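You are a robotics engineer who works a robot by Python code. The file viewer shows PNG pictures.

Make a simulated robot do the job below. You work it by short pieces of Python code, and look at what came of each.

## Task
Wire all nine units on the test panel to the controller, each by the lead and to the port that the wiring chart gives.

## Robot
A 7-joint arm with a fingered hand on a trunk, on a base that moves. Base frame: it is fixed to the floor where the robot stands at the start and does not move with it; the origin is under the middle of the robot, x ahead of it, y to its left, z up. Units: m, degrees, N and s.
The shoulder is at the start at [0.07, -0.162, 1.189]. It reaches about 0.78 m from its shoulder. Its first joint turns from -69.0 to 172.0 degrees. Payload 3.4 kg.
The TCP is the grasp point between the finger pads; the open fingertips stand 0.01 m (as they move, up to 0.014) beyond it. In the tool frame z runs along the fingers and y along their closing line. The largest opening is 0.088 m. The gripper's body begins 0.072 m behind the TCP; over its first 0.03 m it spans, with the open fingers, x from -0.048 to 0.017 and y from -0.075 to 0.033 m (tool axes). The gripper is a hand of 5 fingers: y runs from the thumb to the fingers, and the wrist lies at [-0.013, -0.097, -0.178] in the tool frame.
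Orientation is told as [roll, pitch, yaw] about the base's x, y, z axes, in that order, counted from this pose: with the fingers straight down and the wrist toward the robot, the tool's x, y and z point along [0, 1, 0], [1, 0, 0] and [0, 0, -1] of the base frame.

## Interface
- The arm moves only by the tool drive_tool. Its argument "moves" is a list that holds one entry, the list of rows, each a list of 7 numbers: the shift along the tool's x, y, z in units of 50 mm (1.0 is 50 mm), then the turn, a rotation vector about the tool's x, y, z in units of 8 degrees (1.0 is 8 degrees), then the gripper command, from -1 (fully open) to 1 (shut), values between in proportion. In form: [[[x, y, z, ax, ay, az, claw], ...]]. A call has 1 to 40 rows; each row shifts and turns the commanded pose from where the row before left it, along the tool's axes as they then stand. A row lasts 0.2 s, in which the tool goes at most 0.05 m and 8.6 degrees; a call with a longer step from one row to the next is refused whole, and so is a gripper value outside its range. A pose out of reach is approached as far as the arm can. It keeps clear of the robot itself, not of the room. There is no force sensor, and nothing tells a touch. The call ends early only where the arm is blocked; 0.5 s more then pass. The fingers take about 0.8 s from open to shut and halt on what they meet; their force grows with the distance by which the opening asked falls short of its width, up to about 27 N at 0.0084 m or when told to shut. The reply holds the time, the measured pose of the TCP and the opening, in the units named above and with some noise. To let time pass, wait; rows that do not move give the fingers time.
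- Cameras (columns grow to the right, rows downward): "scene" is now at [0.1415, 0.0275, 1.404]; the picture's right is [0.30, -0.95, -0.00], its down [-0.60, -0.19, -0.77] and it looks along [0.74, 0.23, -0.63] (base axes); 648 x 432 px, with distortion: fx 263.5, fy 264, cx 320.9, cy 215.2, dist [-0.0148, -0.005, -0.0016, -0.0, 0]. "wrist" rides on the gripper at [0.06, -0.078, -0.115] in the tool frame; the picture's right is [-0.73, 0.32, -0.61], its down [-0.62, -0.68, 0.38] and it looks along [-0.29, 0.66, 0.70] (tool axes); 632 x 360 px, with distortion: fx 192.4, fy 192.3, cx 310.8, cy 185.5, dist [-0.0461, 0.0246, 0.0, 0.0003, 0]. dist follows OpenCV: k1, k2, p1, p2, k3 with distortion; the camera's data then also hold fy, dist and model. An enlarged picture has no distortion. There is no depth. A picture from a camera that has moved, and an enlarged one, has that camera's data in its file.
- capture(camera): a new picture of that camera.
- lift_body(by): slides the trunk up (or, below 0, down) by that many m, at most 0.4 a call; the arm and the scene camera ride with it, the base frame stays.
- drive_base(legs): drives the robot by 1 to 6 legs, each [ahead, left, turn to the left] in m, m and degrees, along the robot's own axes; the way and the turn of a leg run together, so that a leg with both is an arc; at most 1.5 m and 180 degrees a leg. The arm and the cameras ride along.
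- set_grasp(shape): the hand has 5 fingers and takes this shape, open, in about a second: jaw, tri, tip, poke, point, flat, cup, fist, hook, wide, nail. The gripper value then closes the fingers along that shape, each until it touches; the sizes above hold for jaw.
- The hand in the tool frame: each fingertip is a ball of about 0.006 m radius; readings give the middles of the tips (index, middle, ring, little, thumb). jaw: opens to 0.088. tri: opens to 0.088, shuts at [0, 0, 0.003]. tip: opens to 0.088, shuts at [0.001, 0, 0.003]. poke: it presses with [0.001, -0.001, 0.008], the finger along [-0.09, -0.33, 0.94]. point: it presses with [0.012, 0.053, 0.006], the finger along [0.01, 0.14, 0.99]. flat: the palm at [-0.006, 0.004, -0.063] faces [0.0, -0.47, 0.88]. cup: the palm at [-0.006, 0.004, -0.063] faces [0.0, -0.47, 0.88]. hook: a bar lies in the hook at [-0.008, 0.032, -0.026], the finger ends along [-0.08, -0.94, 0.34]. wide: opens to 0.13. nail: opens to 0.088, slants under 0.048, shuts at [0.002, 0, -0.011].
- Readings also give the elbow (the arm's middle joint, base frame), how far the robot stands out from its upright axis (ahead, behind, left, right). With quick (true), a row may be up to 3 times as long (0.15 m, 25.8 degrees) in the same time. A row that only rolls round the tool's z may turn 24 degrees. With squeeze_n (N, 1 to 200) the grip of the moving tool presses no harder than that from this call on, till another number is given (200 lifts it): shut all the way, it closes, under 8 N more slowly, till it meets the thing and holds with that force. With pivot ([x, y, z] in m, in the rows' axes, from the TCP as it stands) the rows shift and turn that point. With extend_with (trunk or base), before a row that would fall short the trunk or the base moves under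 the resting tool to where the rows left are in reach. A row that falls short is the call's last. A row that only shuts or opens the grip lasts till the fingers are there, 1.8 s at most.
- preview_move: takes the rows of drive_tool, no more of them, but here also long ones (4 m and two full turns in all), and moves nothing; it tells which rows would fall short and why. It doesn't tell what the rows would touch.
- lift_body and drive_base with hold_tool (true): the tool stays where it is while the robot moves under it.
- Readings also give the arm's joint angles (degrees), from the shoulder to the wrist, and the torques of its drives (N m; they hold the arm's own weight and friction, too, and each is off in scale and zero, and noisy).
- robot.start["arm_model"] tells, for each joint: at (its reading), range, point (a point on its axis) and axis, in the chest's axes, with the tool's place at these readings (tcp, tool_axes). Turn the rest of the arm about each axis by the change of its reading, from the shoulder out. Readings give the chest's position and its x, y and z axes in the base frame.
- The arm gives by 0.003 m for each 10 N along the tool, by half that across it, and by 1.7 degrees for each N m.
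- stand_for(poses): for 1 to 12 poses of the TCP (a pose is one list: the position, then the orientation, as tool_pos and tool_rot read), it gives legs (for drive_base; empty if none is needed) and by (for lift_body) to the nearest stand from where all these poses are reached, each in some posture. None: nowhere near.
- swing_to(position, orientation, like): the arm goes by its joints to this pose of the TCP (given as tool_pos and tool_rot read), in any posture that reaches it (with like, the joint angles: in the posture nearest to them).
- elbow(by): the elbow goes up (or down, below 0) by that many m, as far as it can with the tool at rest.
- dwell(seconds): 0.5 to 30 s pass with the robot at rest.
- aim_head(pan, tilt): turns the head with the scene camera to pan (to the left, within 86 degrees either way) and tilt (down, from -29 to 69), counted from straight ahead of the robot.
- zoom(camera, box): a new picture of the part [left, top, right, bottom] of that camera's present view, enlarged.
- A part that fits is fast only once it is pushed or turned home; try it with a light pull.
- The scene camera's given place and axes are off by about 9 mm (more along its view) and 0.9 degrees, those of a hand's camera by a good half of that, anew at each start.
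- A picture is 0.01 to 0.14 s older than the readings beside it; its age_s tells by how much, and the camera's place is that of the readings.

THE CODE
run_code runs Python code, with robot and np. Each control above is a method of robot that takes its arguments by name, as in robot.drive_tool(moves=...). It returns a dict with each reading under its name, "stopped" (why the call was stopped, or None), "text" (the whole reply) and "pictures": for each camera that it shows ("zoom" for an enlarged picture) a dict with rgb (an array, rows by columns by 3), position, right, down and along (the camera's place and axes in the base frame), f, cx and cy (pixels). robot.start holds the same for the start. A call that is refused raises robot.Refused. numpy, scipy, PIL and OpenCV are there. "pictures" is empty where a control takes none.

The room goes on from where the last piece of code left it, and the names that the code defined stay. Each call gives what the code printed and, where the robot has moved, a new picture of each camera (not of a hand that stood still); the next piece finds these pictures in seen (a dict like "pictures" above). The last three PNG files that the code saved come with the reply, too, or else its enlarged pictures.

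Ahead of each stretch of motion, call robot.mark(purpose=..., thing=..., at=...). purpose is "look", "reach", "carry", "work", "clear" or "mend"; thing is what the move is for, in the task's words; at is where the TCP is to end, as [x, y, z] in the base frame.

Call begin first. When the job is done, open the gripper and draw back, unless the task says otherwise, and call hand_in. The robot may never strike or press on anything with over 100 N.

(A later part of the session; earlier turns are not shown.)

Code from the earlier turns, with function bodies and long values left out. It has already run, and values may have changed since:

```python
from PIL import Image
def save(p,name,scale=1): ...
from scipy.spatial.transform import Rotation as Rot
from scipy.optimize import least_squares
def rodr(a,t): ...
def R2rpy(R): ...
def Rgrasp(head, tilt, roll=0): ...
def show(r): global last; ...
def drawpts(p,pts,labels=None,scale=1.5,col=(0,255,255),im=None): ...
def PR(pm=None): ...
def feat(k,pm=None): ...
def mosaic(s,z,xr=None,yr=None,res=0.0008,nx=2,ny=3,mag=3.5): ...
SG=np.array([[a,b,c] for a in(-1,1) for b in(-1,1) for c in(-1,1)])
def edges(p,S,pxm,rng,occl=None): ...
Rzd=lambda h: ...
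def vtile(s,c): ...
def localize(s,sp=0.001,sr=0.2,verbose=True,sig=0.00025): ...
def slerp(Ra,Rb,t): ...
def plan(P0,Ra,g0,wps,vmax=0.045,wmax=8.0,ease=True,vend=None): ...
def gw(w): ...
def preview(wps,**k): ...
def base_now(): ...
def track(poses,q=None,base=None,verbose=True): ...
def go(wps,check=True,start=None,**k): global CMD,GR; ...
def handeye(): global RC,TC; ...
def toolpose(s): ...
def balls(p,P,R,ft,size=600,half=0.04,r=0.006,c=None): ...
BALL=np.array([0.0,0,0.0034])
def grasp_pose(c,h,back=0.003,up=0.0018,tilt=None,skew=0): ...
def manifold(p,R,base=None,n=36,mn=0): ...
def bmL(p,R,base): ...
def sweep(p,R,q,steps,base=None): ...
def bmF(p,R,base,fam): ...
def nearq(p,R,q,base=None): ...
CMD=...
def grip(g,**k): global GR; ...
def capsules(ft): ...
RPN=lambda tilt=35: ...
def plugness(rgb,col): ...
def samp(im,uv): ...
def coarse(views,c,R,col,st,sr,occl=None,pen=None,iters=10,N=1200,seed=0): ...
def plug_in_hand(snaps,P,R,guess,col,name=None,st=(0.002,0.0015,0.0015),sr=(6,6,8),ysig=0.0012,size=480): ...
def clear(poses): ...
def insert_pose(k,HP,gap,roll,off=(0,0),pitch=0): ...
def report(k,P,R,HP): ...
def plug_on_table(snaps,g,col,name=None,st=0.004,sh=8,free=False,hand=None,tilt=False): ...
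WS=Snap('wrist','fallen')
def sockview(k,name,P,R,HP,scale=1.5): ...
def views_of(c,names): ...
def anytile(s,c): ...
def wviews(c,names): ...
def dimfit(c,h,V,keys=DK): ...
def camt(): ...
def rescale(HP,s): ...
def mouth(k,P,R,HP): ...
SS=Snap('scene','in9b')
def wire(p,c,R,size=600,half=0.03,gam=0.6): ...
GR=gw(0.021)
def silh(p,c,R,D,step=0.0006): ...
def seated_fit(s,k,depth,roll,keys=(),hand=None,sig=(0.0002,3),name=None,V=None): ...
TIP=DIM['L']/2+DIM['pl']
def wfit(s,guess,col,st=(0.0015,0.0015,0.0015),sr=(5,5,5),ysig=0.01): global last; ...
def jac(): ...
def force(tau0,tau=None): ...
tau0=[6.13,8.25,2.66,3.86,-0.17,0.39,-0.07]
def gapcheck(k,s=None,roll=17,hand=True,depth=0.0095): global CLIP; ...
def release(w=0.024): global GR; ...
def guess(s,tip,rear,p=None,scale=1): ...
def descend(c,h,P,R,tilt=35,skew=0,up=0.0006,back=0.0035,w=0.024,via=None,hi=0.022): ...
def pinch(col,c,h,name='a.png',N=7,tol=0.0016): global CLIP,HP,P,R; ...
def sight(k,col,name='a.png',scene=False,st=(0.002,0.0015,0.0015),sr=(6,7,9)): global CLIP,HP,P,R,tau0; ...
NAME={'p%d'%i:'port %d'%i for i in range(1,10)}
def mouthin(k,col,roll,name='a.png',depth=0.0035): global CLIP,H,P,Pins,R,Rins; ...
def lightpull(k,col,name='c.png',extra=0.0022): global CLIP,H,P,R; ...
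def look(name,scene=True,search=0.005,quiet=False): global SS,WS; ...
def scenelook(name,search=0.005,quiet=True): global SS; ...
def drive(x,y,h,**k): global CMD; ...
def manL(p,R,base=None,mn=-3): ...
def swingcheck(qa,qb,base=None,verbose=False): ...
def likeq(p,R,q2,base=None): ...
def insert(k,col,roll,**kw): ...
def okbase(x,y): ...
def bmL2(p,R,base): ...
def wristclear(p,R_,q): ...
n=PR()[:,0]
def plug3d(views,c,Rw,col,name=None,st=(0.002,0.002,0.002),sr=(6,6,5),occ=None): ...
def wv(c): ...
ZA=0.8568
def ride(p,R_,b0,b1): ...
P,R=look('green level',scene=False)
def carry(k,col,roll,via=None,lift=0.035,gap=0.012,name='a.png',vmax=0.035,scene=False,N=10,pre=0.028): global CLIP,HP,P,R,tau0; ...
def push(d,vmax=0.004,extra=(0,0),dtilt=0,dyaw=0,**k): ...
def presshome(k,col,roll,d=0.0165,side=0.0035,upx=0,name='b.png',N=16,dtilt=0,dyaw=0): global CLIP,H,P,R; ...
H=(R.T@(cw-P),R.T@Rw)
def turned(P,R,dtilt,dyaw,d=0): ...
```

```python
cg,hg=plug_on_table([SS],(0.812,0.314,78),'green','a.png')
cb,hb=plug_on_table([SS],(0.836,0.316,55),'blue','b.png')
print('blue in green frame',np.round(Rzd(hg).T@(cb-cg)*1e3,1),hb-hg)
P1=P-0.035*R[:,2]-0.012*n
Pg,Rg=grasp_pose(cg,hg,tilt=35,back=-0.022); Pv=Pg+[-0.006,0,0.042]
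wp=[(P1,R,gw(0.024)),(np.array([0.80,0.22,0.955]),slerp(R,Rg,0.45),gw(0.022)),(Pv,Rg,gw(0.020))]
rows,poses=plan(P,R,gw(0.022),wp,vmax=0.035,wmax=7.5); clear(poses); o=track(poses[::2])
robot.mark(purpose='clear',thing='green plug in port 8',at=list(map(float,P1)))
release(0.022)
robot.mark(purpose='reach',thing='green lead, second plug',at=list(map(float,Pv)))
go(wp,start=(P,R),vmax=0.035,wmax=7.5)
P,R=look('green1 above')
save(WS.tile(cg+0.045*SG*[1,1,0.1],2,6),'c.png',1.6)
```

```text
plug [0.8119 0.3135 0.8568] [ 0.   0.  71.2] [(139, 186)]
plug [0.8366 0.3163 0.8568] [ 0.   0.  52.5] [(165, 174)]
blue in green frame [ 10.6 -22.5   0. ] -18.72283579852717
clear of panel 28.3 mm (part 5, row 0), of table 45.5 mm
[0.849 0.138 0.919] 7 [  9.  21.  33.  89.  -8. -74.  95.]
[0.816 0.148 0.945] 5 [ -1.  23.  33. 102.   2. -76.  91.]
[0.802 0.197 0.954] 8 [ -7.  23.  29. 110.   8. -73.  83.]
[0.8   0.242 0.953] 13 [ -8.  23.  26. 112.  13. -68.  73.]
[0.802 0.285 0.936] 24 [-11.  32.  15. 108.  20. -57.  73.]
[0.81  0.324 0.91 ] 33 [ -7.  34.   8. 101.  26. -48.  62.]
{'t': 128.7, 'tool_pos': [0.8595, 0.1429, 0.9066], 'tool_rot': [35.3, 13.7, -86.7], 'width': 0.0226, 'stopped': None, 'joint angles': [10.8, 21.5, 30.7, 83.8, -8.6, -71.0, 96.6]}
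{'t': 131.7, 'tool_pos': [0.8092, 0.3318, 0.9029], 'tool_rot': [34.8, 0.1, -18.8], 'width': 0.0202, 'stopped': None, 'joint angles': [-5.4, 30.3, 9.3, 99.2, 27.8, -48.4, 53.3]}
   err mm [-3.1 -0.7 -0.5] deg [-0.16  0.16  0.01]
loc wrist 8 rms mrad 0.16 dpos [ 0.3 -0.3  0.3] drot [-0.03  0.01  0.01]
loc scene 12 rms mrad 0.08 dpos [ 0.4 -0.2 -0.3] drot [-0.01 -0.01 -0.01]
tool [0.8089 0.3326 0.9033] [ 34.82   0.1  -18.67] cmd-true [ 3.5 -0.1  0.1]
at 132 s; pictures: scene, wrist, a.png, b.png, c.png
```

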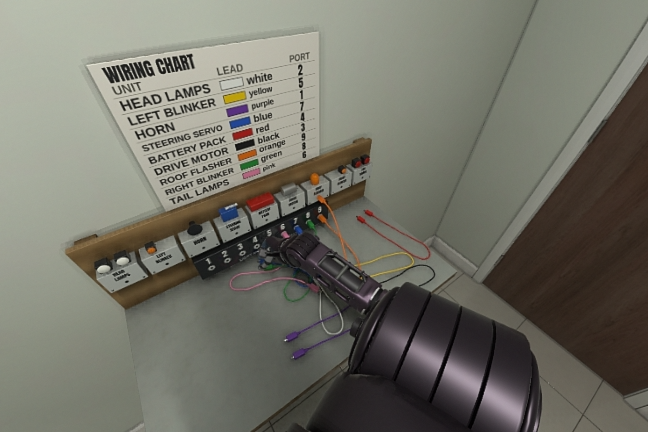

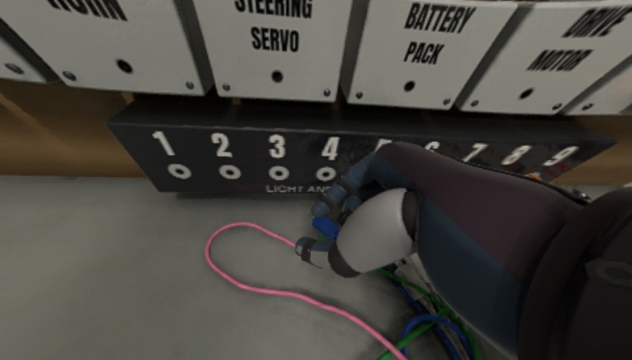

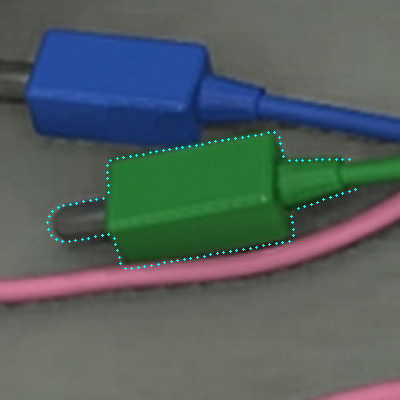

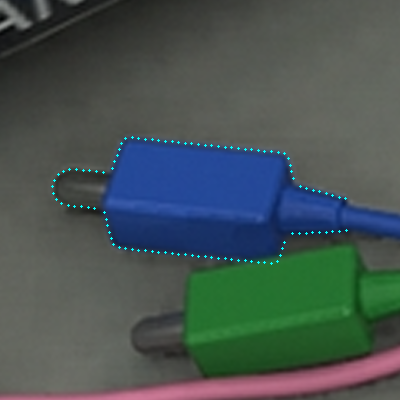

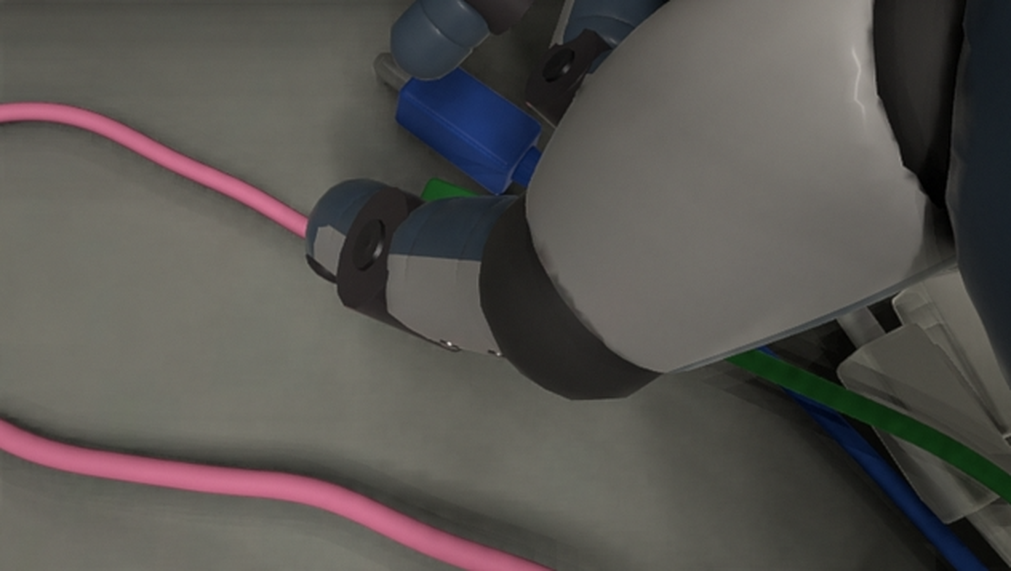

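```python
print(last['fingertips'][0],last['fingertips'][4])
try:
    cg2,hg2=plug_on_table([SS,WS],(cg[0],cg[1],hg),'green','b.png',free=True,tilt=True,hand=(P,R,last['fingertips']))
except Exception as e: print(e)
```

```text
[0.0013, 0.0152, 0.0047] [-0.0003, -0.0162, 0.0014]
plug [0.8114 0.3145 0.8585] [-0.3 -5.5 74.9] [(71, 187), (20, 179)]
at 132 s; pictures: b.png
```

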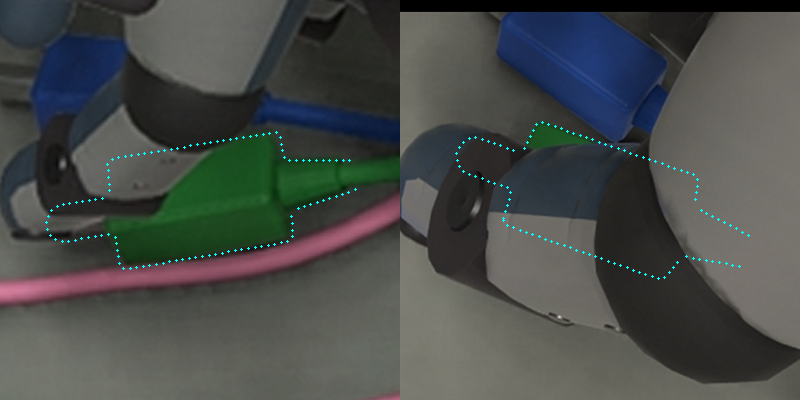

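```python
c,h=np.array([0.8118,0.3137,ZA]),71.5
Rg=Rgrasp(h,35,5); fi=np.array([0.0013,0.0142,0.0046])
def at(x,y,z): return c+Rzd(h)@np.array([x,y,z])*1e-3-Rg@fi
wp=[(at(23,-12,14),Rg,gw(0.018)),(at(21,-12.3,1.2),Rg,gw(0.018)),(at(12,-13.8,0.5),Rg,gw(0.018)),(at(-2.5,-13.8,0.4),Rg,gw(0.018))]
rows,poses=plan(P,R,GR,wp,vmax=0.012,wmax=7); clear(poses); print(np.round([Rzd(h).T@(p_+R_@fi-c)*1e3 for p_,R_ in poses],1))
robot.mark(purpose='reach',thing='green lead, second plug',at=list(map(float,wp[-1][0])))
go(wp,start=(P,R),vmax=0.012,wmax=7)
P,R=look('green1 down',scene=True); ft=np.array(last['fingertips'])
c,h=plug_on_table([WS,SS],(c[0],c[1],h),'green','a.png',free=True,tilt=True,hand=(P,R,ft))
print([np.round(Rzd(h).T@(P+R@f-c)*1e3,1) for f in ft[[0,4]]])
Image.fromarray(balls(WS.tile(P+0.03*SG,2),P,R,ft)).save('b.png')
```

```text
clear of panel 20.6 mm (part 1, row 2), of table 1.3 mm
[[ 21.4  -7.8  37.3]
 [ 22.6 -10.9  25.8]
 [ 23.  -12.   13.8]
 [ 21.6 -12.2   2.3]
 [ 10.8 -13.9   0.5]
 [  2.1 -14.1   0.4]
 [ -2.5 -13.8   0.4]]
{'t': 133.6, 'tool_pos': [0.8114, 0.307, 0.8611], 'tool_rot': [35.0, 5.1, -18.6], 'width': 0.0183, 'stopped': None, 'joint angles': [-4.7, 33.1, 7.7, 88.0, 37.8, -42.7, 47.4]}
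   err mm [ 1.6 -0.8 -0.3] deg [ 0.03  0.09 -0.1 ]
loc wrist 5 rms mrad 0.11 dpos [-0.3  0.6 -0.7] drot [-0.04  0.05 -0.03]
loc scene 13 rms mrad 0.09 dpos [ 0.4 -0.2 -0.2] drot [-0.01 -0.01 -0.01]
tool [0.8095 0.3076 0.862 ] [ 34.99   5.03 -18.66] cmd-true [ 0.2  0.3 -0.6]
plug [0.8127 0.3106 0.8582] [-0.8  7.9 66.9] [(97, 169), (87, 177)]
[array([ -1.6, -11.9,   0. ]), array([-4.6, 17.8,  3.4])]
at 134 s; pictures: scene, wrist, a.png, b.png
```

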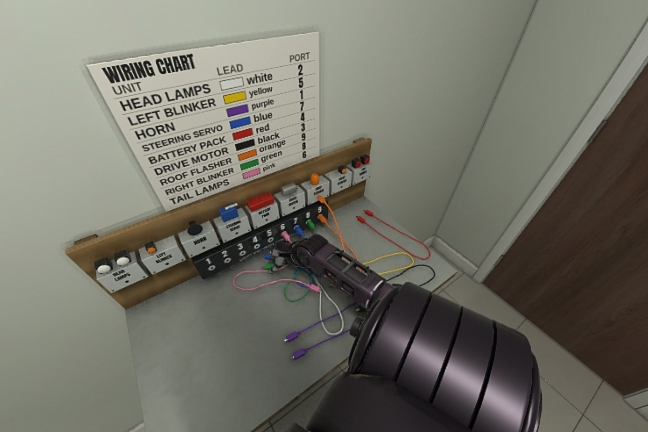

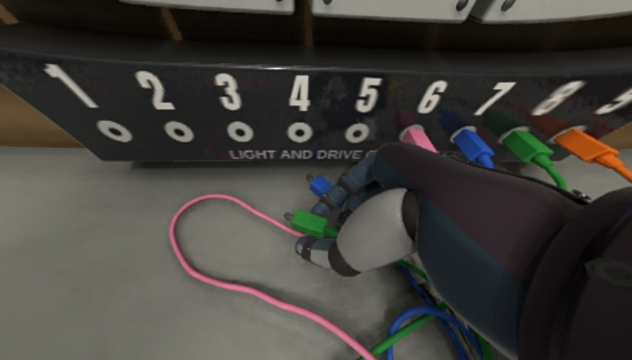

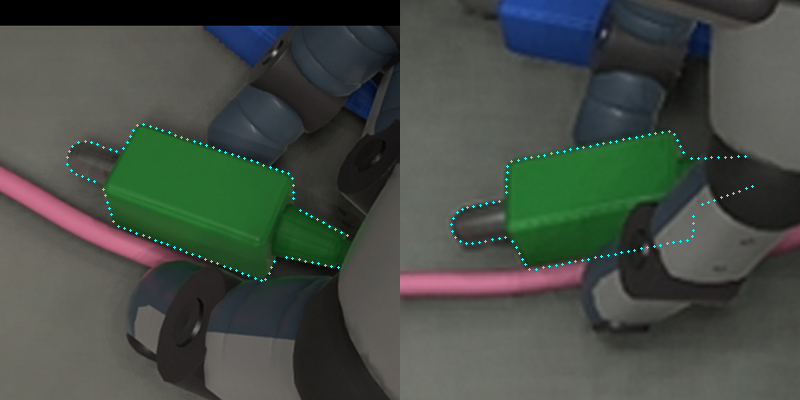

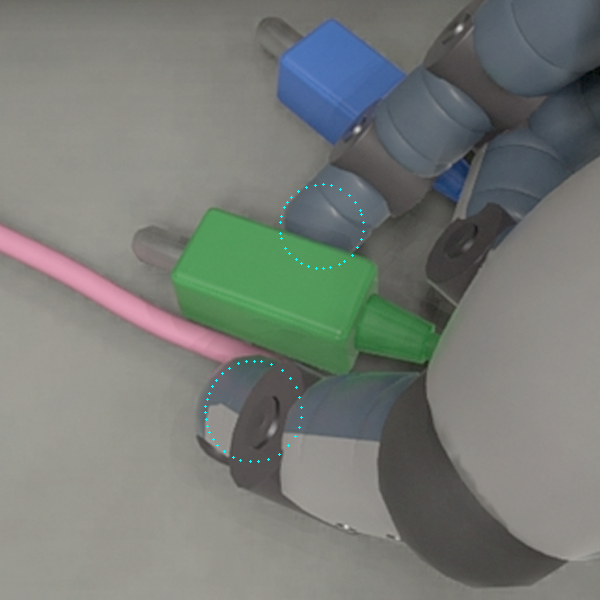

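```python
def squareshut(dyaw,shift=(0,0,0),N=7,hh=None):
    global GR,CMD
    Pn,Rn=turned(CMD[0],CMD[1],0,dyaw); Pn=Pn+Rzd(hh if hh is not None else h)@np.array(shift)
    rows,_=plan(CMD[0],CMD[1],GR,[(Pn,Rn,GR)],vmax=0.01,wmax=7.5,ease=False)
    r=robot.drive_tool(moves=[rows+[[0,0,0,0,0,0,1]]],squeeze_n=N); GR=1; CMD=(Pn,Rn); show(r); print(r['fingertips'][0],r['fingertips'][4])
squareshut(-6,(-0.0005,-0.0015,0),N=9)
P,R=look('green1 shut',scene=False)
HP=plug_in_hand([WS],P,R,(R.T@(c-P),R.T@Rzd(h)@Rot.from_euler('y',8,degrees=True).as_matrix()),'green','a.png'); print(P+R@HP[0])
```

```text
{'t': 134.8, 'tool_pos': [0.8113, 0.3066, 0.8614], 'tool_rot': [35.1, 5.1, -24.4], 'width': 0.0085, 'stopped': None, 'joint angles': [-4.7, 28.9, 10.4, 90.2, 29.1, -45.3, 53.8]}
[0.0009, 0.0108, 0.004] [-0.0008, -0.0114, 0.0018]
loc wrist 5 rms mrad 0.09 dpos [0.6 0.6 0.3] drot [-0.06 -0.05 -0.02]
tool [0.8106 0.3067 0.8615] [ 34.95   5.09 -24.49] cmd-true [ 0.2  0.1 -0.1]
in hand c [ 2.8 -0.2  6.1] tip [19.7 -1.  21.2] roll,pitch,yaw vs nominal [-2.6  6.8  1.9] [(90, 174)] | index,thumb in plug [ -3.2 -11.   -0.2] [-5.2 11.3  1.4]
[0.8124 0.3122 0.8581]
at 135 s; pictures: scene, wrist, a.png
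```

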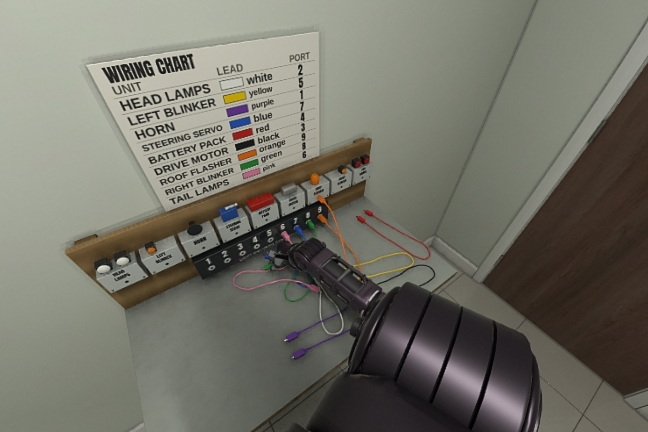

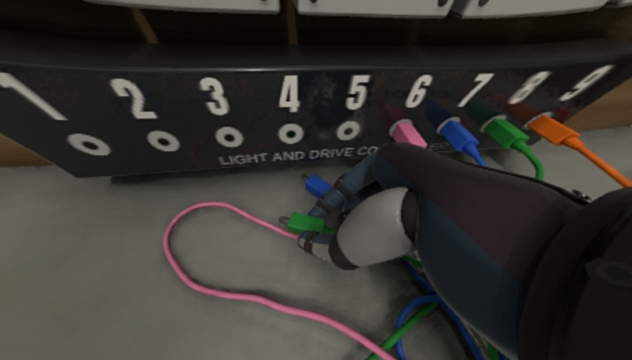

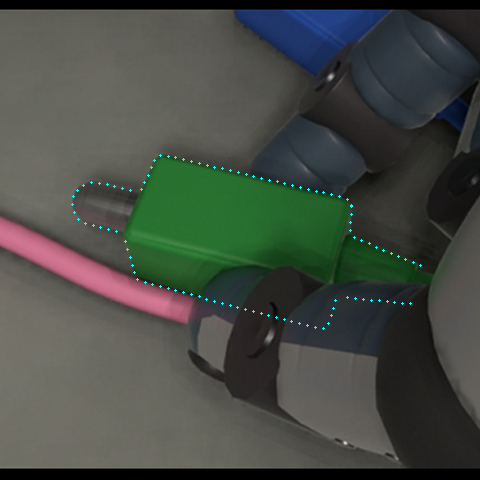

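```python
Pi,Ri=insert_pose('u8',HP,0.012,40); print(Pi,R2rpy(Ri))
robot.mark(purpose='carry',thing='green lead to RIGHT BLINKER',at=list(map(float,Pi)))
R1=Rgrasp(48,40,0)
wp=[(P+[-0.002,-0.002,0.02],slerp(R,R1,0.25),1),(np.array([0.805,0.275,0.935]),R1,1)]
clear(plan(P,R,1,wp)[1]); go(wp,start=(P,R),vmax=0.03,wmax=7,squeeze_n=13); print(last['fingertips'][0],last['fingertips'][4])
P,R=look('green1 lifted',scene=False)
HP=plug_in_hand([WS],P,R,HP,'green','a.png')
```

```text
[0.844  0.0154 0.9875] [ 40.1729  39.9735 -88.7798]
clear of panel 35.4 mm (part 0, row 0), of table 16.2 mm
{'t': 136.2, 'tool_pos': [0.8047, 0.2744, 0.9351], 'tool_rot': [40.2, 0.0, -42.3], 'width': 0.0054, 'stopped': None, 'joint angles': [-8.4, 19.1, 22.5, 109.4, 9.9, -56.2, 68.9]}
   err mm [-0.3 -0.6  0.1] deg [ 0.15 -0.13 -0.3 ]
[0.0009, 0.0108, 0.004] [-0.0003, -0.0109, 0.0035]
loc wrist 10 rms mrad 0.19 dpos [ 0.1  0.  -0.4] drot [ 0.01 -0.11 -0.01]
tool [0.8045 0.275  0.9358] [ 40.22  -0.09 -42.25] cmd-true [ 0.5 -0.  -0.8]
in hand c [2.8 0.4 7.3] tip [20.9 -1.  20.8] roll,pitch,yaw vs nominal [-3.5  1.7  3.8] [(101, 177)] | index,thumb in plug [ -4.1 -10.2   0.9] [-4.  11.5  1.9]
at 136 s; pictures: scene, wrist, a.png
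```

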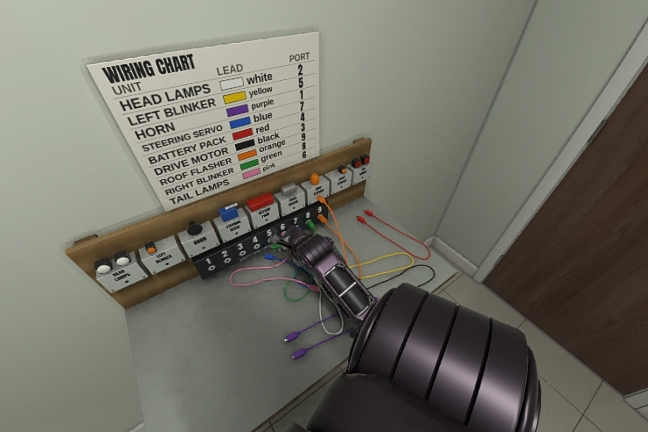

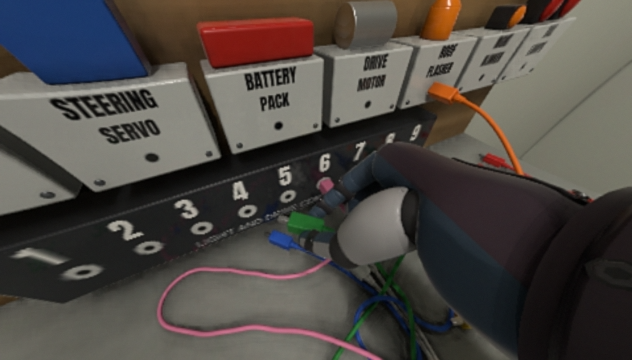

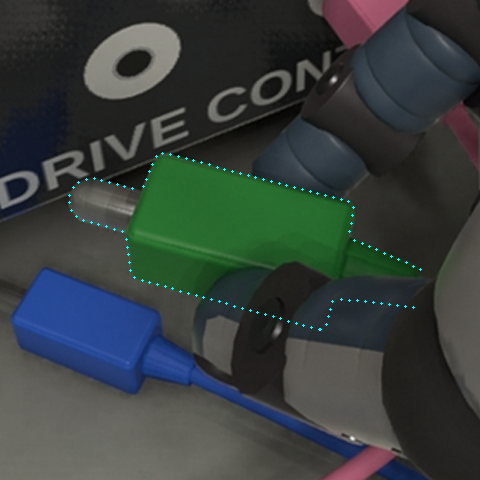

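```python
Pi,Ri=insert_pose('u8',HP,0.018,38)
wp=[(np.array([0.795,0.19,1.0]),Rgrasp(28,50,0),1),(np.array([0.80,0.10,1.025]),Rgrasp(10,54,0),1),(np.array([0.812,-0.008,1.012]),Rgrasp(0,50,12),1),(Pi-0.008*n+[0,-0.003,0.004],slerp(Rgrasp(0,50,12),Ri,0.85),1),(Pi,Ri,1)]
rows,poses=plan(P,R,1,wp,vmax=0.025,wmax=7); clear(poses); print(len(rows)); o=track(poses[::2])
go(wp,start=(P,R),vmax=0.025,wmax=7,squeeze_n=14)
sight('u8','green',scene=True,st=(0.002,0.0015,0.002),sr=(6,14,9))
Image.fromarray(mosaic(SS,ZA,(0.5,0.92),(-0.05,0.55),0.0006)).save('b.png')
```

```text
clear of panel 53.3 mm (part 0, row 18), of table 82.1 mm
19
[0.803 0.266 0.945] 24 [ -9.  18.  24. 111.   9. -57.  70.]
[0.797 0.23  0.977] 21 [-10.  16.  30. 117.   7. -60.  75.]
[0.795 0.189 1.   ] 20 [-10.  16.  35. 119.   4. -61.  81.]
[0.797 0.145 1.017] 18 [ -9.  16.  40. 118.  -0. -63.  86.]
[0.8   0.098 1.025] 18 [ -5.  16.  45. 114.  -5. -63.  88.]
[0.804 0.05  1.022] 16 [ -5.  22.  48. 108.   2. -65.  90.]
[0.808 0.003 1.016] 16 [ -4.  28.  52.  98.   7. -65.  90.]
[ 0.817 -0.004  1.006] 8 [ -1.  35.  52.  90.  16. -73.  91.]
[0.826 0.009 0.996] 2 [ -2.  43.  47.  80.  30. -79.  94.]
[0.838 0.015 0.989] 2 [  1.  49.  41.  70.  40. -79.  94.]
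{'t': 140.7, 'tool_pos': [0.8394, 0.0147, 0.9894], 'tool_rot': [33.7, 38.2, -90.9], 'width': 0.0053, 'stopped': None, 'joint angles': [4.3, 47.4, 43.8, 69.7, 35.6, -81.0, 90.4]}
   err mm [ 1.8 -0.2  0.1] deg [0.3  0.08 0.22]
[0.0, 0.0097, 0.0042] [-0.0003, -0.0109, 0.0035]
loc wrist 2 rms mrad 0.04 dpos [ 0.4  0.1 -0.8] drot [-0.02 -0.01  0.12]
loc scene 12 rms mrad 0.10 dpos [ 0.3 -0.2 -0.3] drot [-0.02 -0.02 -0.  ]
tool [0.8387 0.0144 0.9891] [ 33.64  38.03 -90.87] cmd-true [-1.   0.5  0.2]
in hand c [4.6 1.  6.5] tip [24.2  4.5 17.2] roll,pitch,yaw vs nominal [ 3.1 -6.2 -8.9] [(94, 178)] | index,thumb in plug [-3.7 -9.4  0.1] [-7.5 10.9 -0.2]
tip rel u8 (in,left,up) mm [-16.77  -7.75   0.11] axis yaw -14.6, up -1.6 deg
at 141 s; pictures: scene, wrist, a.png, b.png
```

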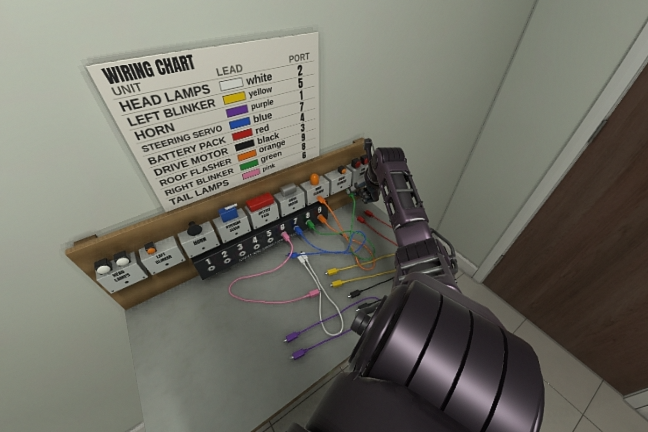

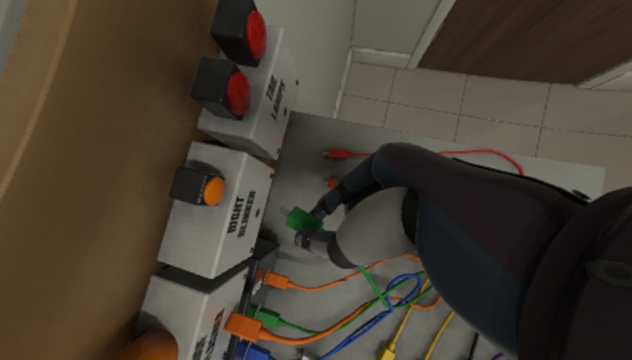

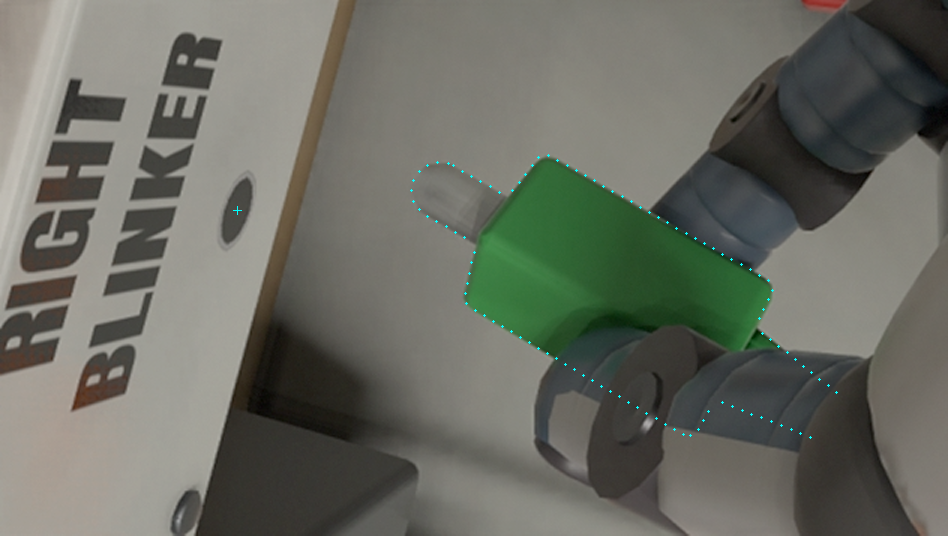

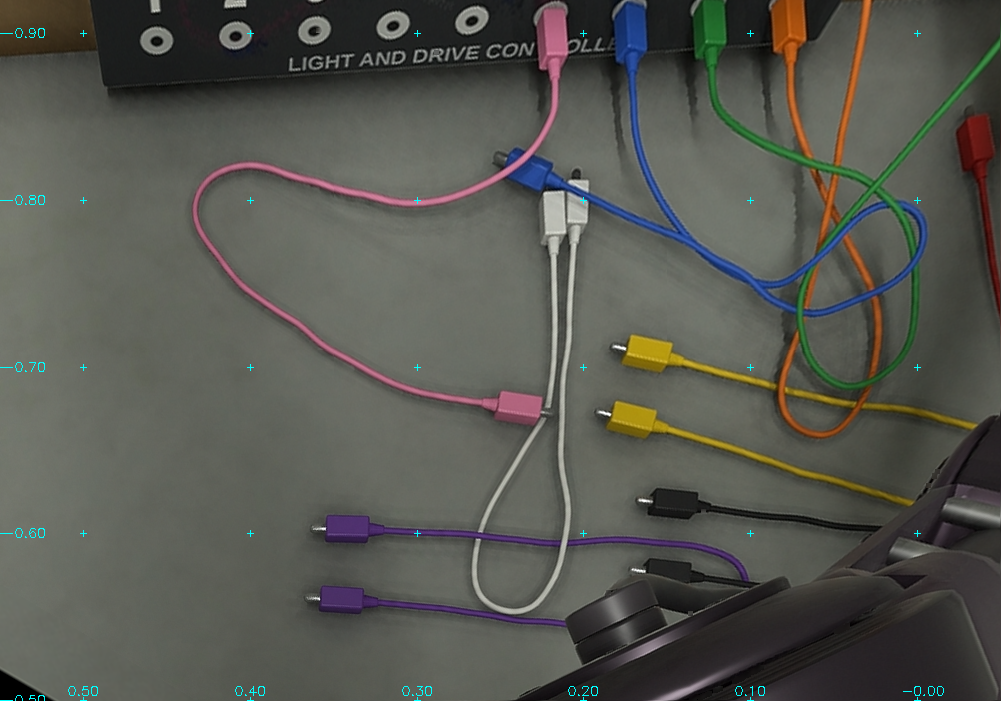

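```python
def turned2(P,R,dtilt,dyaw,d=0,side=0):
    """turn about the pinch axis (dtilt: lean back) and about the axis square to it and the socket (dyaw: to the left)"""
    ly=-R[:,1]-n*(-R[:,1]@n); ly/=np.linalg.norm(ly); up=np.cross(n,ly)
    Rr=rodr(up,np.radians(dyaw))@rodr(ly,-np.radians(dtilt)); return P+R@BALL-Rr@R@BALL+d*n+side*ly,Rr@R
for roll in (30,38,45):
    for gap,dy,dt in ((0.004,0,0),(-0.012,0,0),(-0.012,-8,3),(-0.02,-8,3)):
        p_,R_=turned2(*insert_pose('u8',HP,gap,roll),dt,dy); print(roll,gap,dy,np.round(R2rpy(R_)),end=' '); clear([(p_,R_)]); track([(p_,R_)])
```

```text
30 0.004 0 [ 34.  30. -76.] clear of panel 31.7 mm (part 0, row 0), of table 118.2 mm
[0.851 0.016 0.988] 7 [  4.  51.  37.  65.  40. -74.  76.]
30 -0.012 0 [ 34.  30. -76.] clear of panel 15.7 mm (part 0, row 0), of table 118.2 mm
[0.867 0.017 0.988] 14 [  5.  58.  26.  60.  49. -67.  80.]
30 -0.012 -8 [ 32.  30. -85.] clear of panel 20.3 mm (part 0, row 0), of table 119.4 mm
[0.867 0.017 0.988] 9 [  7.  55.  28.  64.  39. -72.  90.]
30 -0.02 -8 [ 32.  30. -85.] clear of panel 12.3 mm (part 0, row 0), of table 119.4 mm
[0.875 0.018 0.988] 10 [  9.  55.  25.  61.  39. -71.  90.]
38 0.004 0 [ 36.  37. -75.] clear of panel 31.7 mm (part 0, row 0), of table 113.4 mm
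[0.851 0.015 0.988] 8 [  5.  55.  35.  57.  52. -73.  74.]
38 -0.012 0 [ 36.  37. -75.] clear of panel 15.7 mm (part 0, row 0), of table 113.4 mm
[0.867 0.016 0.988] 4 [ 19.  50.  41.  51.  36. -77.  66.]
38 -0.012 -8 [ 32.  38. -85.] clear of panel 20.3 mm (part 0, row 0), of table 115.7 mm
[0.867 0.017 0.988] 14 [  5.  62.  19.  56.  58. -67.  91.]
38 -0.02 -8 [ 32.  38. -85.] clear of panel 12.3 mm (part 0, row 0), of table 115.7 mm
[0.875 0.017 0.988] 5 [ 17.  52.  33.  53.  38. -76.  81.]
45 0.004 0 [ 37.  44. -74.] clear of panel 31.7 mm (part 0, row 0), of table 109.5 mm
[0.851 0.015 0.988] 2 [ 16.  53.  43.  48.  45. -79.  65.]
45 -0.012 0 [ 37.  44. -74.] clear of panel 15.7 mm (part 0, row 0), of table 109.5 mm
[0.867 0.016 0.988] 2 [ 26.  52.  44.  40.  36. -79.  60.]
45 -0.012 -8 [ 33.  45. -85.] clear of panel 20.3 mm (part 0, row 0), of table 112.5 mm
[0.867 0.016 0.988] 1 [ 21.  52.  39.  47.  38. -80.  75.]
45 -0.02 -8 [ 33.  45. -85.] clear of panel 12.3 mm (part 0, row 0), of table 112.5 mm
[0.875 0.017 0.988] 3 [ 25.  52.  38.  43.  36. -78.  74.]
at 141 s; pictures: none, as the robot has not moved
```

```python
tip=mouthin('u8','green',32)
s_=least_squares(lambda s:mouth('u8',P,R,rescale(H,s[0]))[1:]*1e3,[1.0]); print(s_.x,s_.fun); report('u8',P,R,rescale(H,s_.x[0]))
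```

```text
{'t': 142.8, 'tool_pos': [0.8595, 0.0135, 0.9876], 'tool_rot': [34.3, 31.4, -76.1], 'width': 0.0058, 'stopped': None, 'joint angles': [2.2, 56.7, 30.2, 61.2, 49.6, -69.1, 79.7]}
   err mm [ 1.1 -2.6 -0.7] deg [-0.15 -0.11 -0.26]
[0.0012, 0.0093, 0.0037] [-0.0005, -0.0104, 0.0035] force [ 0.4 -1.   2.7]
loc wrist 1 rms mrad 0.01 dpos [ 0.1  1.1 -0.4] drot [ 0.09 -0.    0.03]
tool [0.8582 0.015  0.9887] [ 34.35  31.43 -76.12] cmd-true [ 0.2  1.1 -0.3]
in hand c [ 2.6 -0.1  6.5] tip [22.4 -4.  16.9] roll,pitch,yaw vs nominal [-3.1 -7.2 10.2] [(87, 162)] | index,thumb in plug [-4.2 -8.8  1.6] [-2.3 10.9  1.6]
tip rel u8 (in,left,up) mm [0.16 6.01 4.19] axis yaw 15.5, up 10.9 deg
[1.0267] [6.0358 0.1116]
tip rel u8 (in,left,up) mm [0.59 6.2  0.23] axis yaw 15.5, up 10.9 deg
at 145 s; pictures: scene, wrist, a.png
```

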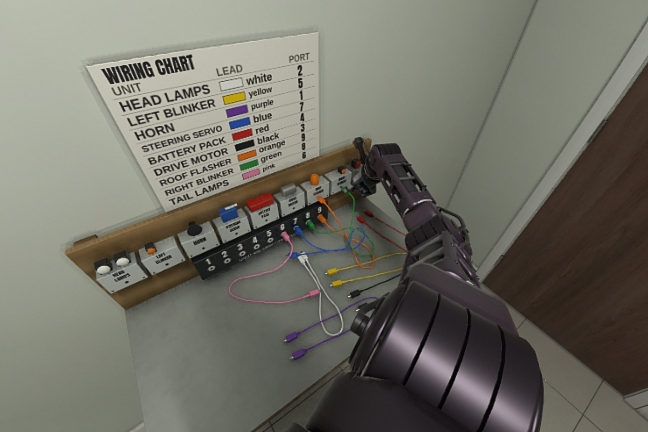

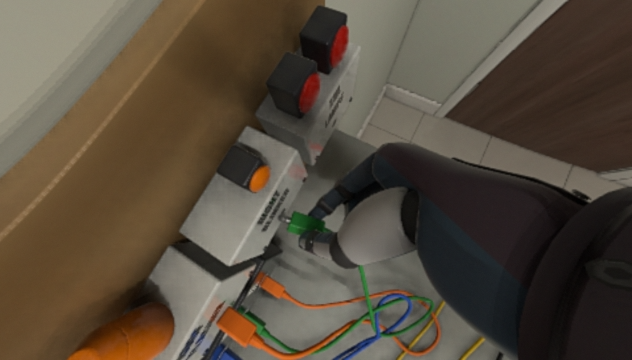

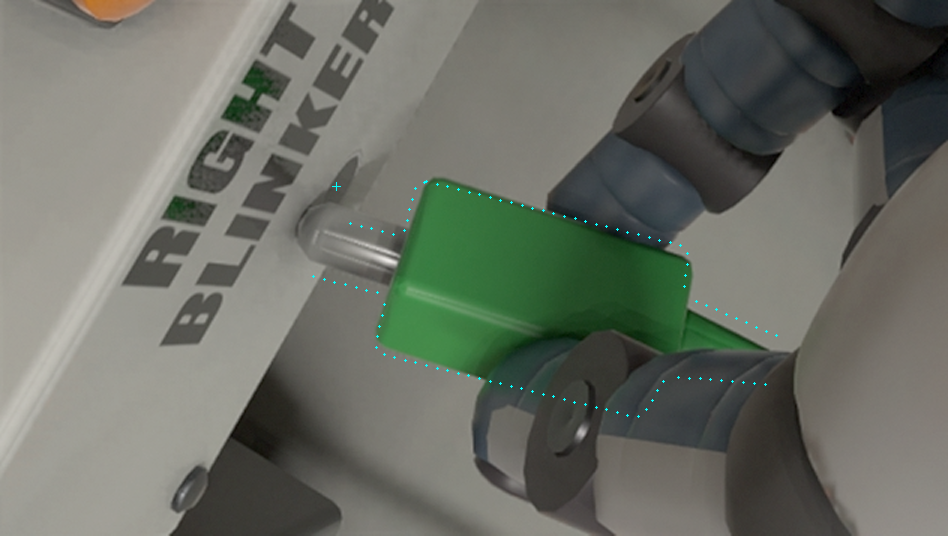

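```python
scenelook('u8 miss',0.005,False); CLIP=False
H=plug_in_hand([WS],P,R,H,'green','a.png',st=(0.002,0.001,0.002),sr=(8,12,8)); report('u8',P,R,H)
H=plug_in_hand([WS,SS],P,R,H,'green','b.png',st=(0.002,0.001,0.002),sr=(6,6,6)); report('u8',P,R,H)
p=SS.tile(feat('u8')-0.015*n+0.025*SG,2,6); Image.fromarray(drawpts(p,np.array([feat('u8')]),None,2)).save('c.png')
```

```text
loc scene 11 rms mrad 0.09 dpos [ 0.3 -0.3 -0.3] drot [-0.02 -0.01  0.  ]
in hand c [2.5 0.4 6. ] tip [23.3 -1.  14.7] roll,pitch,yaw vs nominal [ -0.7 -12.3   3.7] [(96, 181)] | index,thumb in plug [-2.6 -8.7  1.6] [-3.  11.   1.1]
tip rel u8 (in,left,up) mm [0.37 2.17 4.64] axis yaw 7.2, up 11.9 deg
in hand c [2.7 0.1 5.5] tip [23.5 -1.2 14.4] roll,pitch,yaw vs nominal [ -0.3 -11.9   3.4] [(95, 181), (84, 160)] | index,thumb in plug [-2.6 -9.   1.2] [-3.1 10.7  0.6]
tip rel u8 (in,left,up) mm [0.35 2.13 5.  ] axis yaw 7.1, up 11.4 deg
at 150 s; pictures: a.png, b.png, c.png
```

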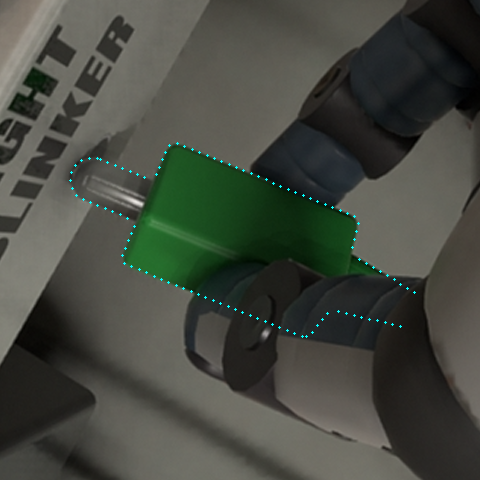

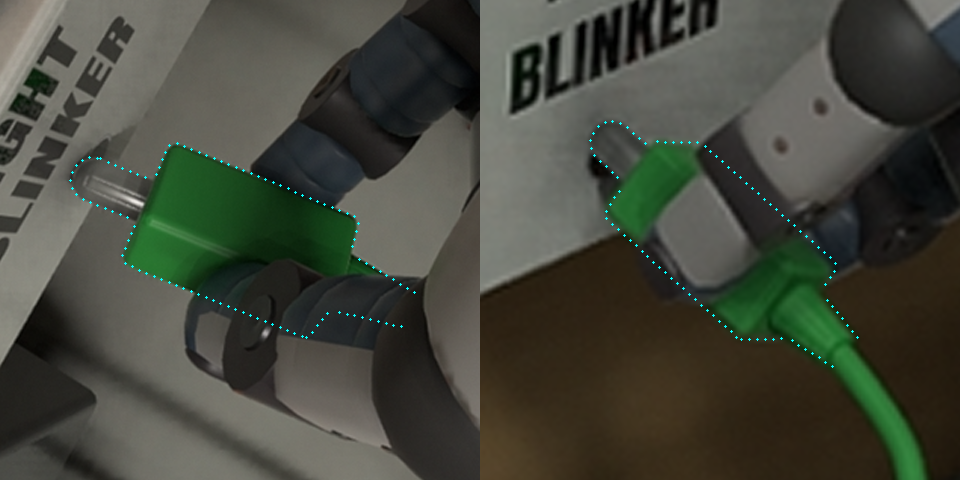

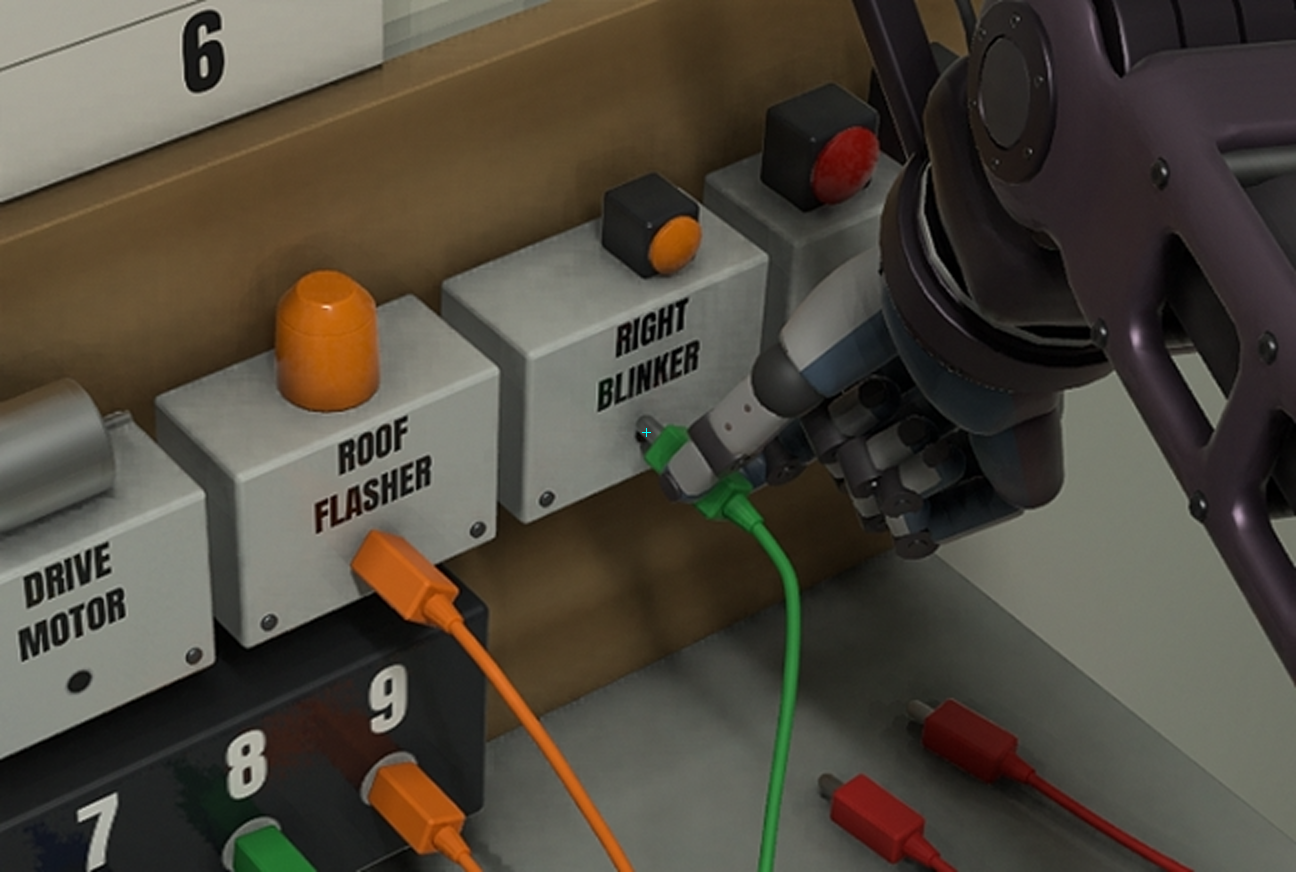

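```python
def sight2(k,col,name='a.png',st=(0.0015,0.001,0.0015),sr=(5,7,6)):
    global P,R,HP,CLIP,tau0
    print(last['fingertips'][0],last['fingertips'][4]); tau0=last['joint torques']
    P,R=look(col+' pre '+k,scene=True); CLIP=False
    HP=plug_in_hand([WS],P,R,HP,col,None,st,sr); report(k,P,R,HP)
    HP=plug_in_hand([WS,SS],P,R,HP,col,name,None,None); return report(k,P,R,HP)
HP=H
Pa,Ra=insert_pose('u8',HP,0.003,32,pitch=-4); print(R2rpy(Ra)); clear([(Pa+0.013*n,Ra)]); track([(Pa+0.013*n,Ra)])
robot.mark(purpose='mend',thing='green plug, realign at RIGHT BLINKER',at=list(map(float,Pa)))
go([(P-0.003*n,R,1),(Pa,Ra,1)],start=(P,R),vmax=0.006,wmax=4)
tip=sight2('u8','green')
```

```text
[ 25.6876  32.126  -87.7116]
clear of panel 18.2 mm (part 0, row 0), of table 121.6 mm
[0.867 0.017 0.987] 9 [ 12.  62.  14.  55.  50. -72.  90.]
{'t': 151.6, 'tool_pos': [0.8557, 0.0167, 0.9861], 'tool_rot': [25.4, 32.1, -87.7], 'width': 0.0066, 'stopped': None, 'joint angles': [4.0, 62.6, 18.2, 60.3, 51.9, -72.7, 93.1]}
   err mm [ 1.4  0.7 -1.1] deg [-0.04  0.24  0.16]
[0.0012, 0.0093, 0.0037] [0.0008, -0.0114, 0.0038]
loc wrist 2 rms mrad 0.02 dpos [ 0.3  0.9 -1.2] drot [ 0.1  -0.01  0.04]
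loc scene 12 rms mrad 0.10 dpos [ 0.3 -0.3 -0.3] drot [-0.01 -0.02 -0.  ]
tool [0.8551 0.0164 0.9864] [ 25.53  32.09 -87.66] cmd-true [-0.7 -0.4  0.8]
in hand c [2.5 0.5 6.3] tip [23.8 -1.  14.1] roll,pitch,yaw vs nominal [ -0.9 -14.9   4. ] [(98, 177)] | index,thumb in plug [-2.7 -8.6  2.1] [-1.7 12.   1.8]
tip rel u8 (in,left,up) mm [-2.12  0.05 -0.61] axis yaw -1.0, up 6.7 deg
in hand c [ 3.  -0.1  5.4] tip [24.  -1.1 13.9] roll,pitch,yaw vs nominal [ -1.6 -12.9   2.6] [(94, 182), (59, 146)] | index,thumb in plug [-2.7 -9.3  0.8] [-2.2 11.4  0.9]
tip rel u8 (in,left,up) mm [-2.    0.02 -0.35] axis yaw -1.1, up 4.3 deg
at 152 s; pictures: scene, wrist, a.png
```

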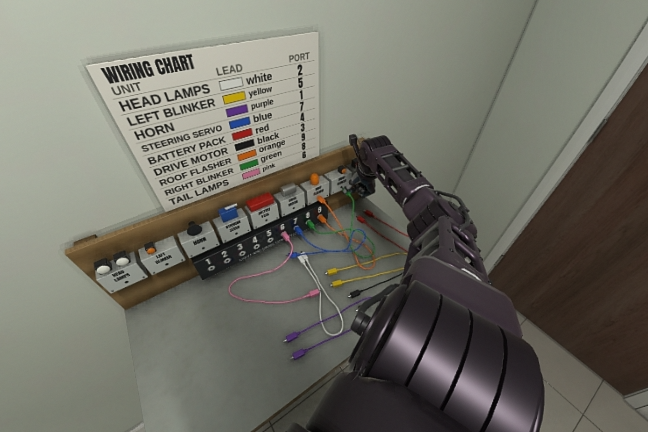

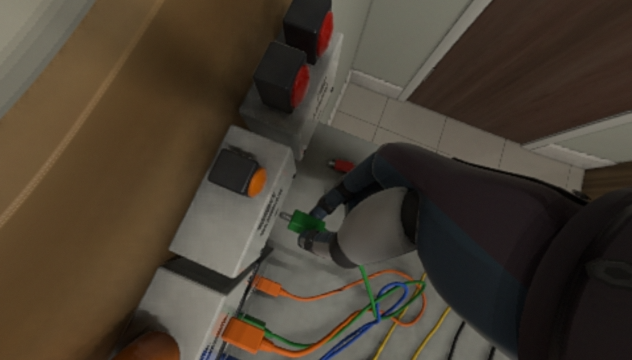

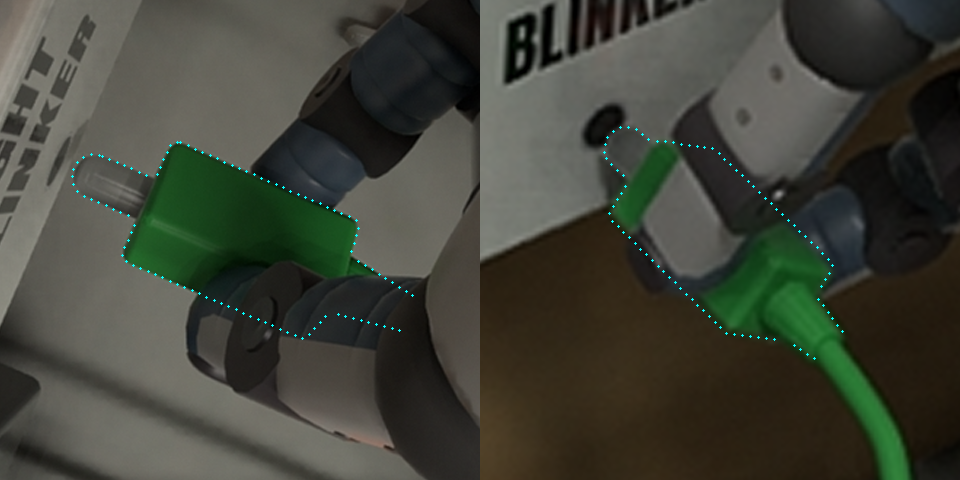

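```python
def stroke(k,col,tip,depth=0.0195,side=0.0025,dyaw=-5,dtilt=0,N=16,name='b.png',both=False):
    """from a sighted stand-off: into the mouth, then home; levels the plug on the way"""
    global P,R,H,CLIP
    Rn=PR(); ax=Rn.T@R@HP[1][:,0]; L=(HP[0]+HP[1][:,0]*TIP-BALL)@HP[1][:,0]
    c1=Rn@np.array([-tip[0]+0.003,-tip[1],-tip[2]]); c2=c1+Rn@np.array([depth-0.003,ax[1]*L,ax[2]*L])
    Pa,Ra=CMD[0]+c1,CMD[1]; Pb,Rb=turned2(CMD[0]+c2,CMD[1],dtilt,dyaw,0,side)
    Pm=Pa+Rn@np.array([0.003,ax[1]*L*0.8,ax[2]*L*0.8])
    robot.mark(purpose='work',thing='%s lead into %s'%(col,NAME[k]),at=list(map(float,P+c1+0.0066*n)))
    go([(Pa,Ra,1),(Pm,Ra,1),(Pb,Rb,1)],start=CMD,vmax=0.004,wmax=3,squeeze_n=N)
    F=force(tau0); print(last['fingertips'][0],last['fingertips'][4],'force',F)
    return seat(k,col,name,(HP[0]-HP[1][:,0]*0.002,HP[1]),both),F
def seat(k,col,name,g,both=False):
    global P,R,H,CLIP
    P,R=look(col+' home '+k,scene=both)
    CLIP=True; H=plug_in_hand([WS],P,R,g,col,None,(0.002,0.001,0.001),(4,5,5))
    if both: H=plug_in_hand([WS,SS],P,R,H,col,None,None,None)
    report(k,P,R,H)
    s_=least_squares(lambda s:mouth(k,P,R,rescale(H,s[0]))[1:]*1e3,[1.0]).x[0]; H=rescale(H,s_); tip=report(k,P,R,H); sockview(k,name,P,R,H); CLIP=False
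    return tip
tip,F=stroke('u8','green',tip,both=True)
```

```text
{'t': 153.3, 'tool_pos': [0.8712, 0.0164, 0.9907], 'tool_rot': [21.6, 32.0, -94.2], 'width': 0.0065, 'stopped': None, 'joint angles': [18.7, 65.4, 1.1, 51.5, 53.2, -73.4, 97.2]}
   err mm [-4.5 -2.7 -0.2] deg [ 0.13  0.81 -0.09]
[0.0005, 0.0115, 0.0042] [-0.0048, -0.0074, 0.0012] force [15.7  1.7 -0.6]
wrist: no features
loc scene 11 rms mrad 0.10 dpos [ 0.3 -0.3 -0.3] drot [-0.02 -0.01 -0.  ]
tool [0.8712 0.0149 0.9908] [ 21.61  31.83 -94.19] cmd-true [4.5 4.2 0.1]
in hand c [-3.6  3.2  4.7] tip [16.1 -1.6 14.9] roll,pitch,yaw vs nominal [-3.6 -7.2 12.3] [(69, 141)] | index,thumb in plug [ 1.5 -8.9  2. ] [-0.4 10.8  2.9]
in hand c [-3.6  3.1  4.7] tip [16.  -1.6 15. ] roll,pitch,yaw vs nominal [-3.2 -7.2 12.3] [(69, 141), (52, 126)] | index,thumb in plug [ 1.5 -8.9  2.1] [-0.4 10.8  2.9]
tip rel u8 (in,left,up) mm [ 7.31 -1.19 -0.59] axis yaw 5.6, up 1.4 deg
tip rel u8 (in,left,up) mm [ 7.38 -1.22  0.08] axis yaw 5.6, up 1.4 deg
at 153 s; pictures: scene, wrist, b.png
```

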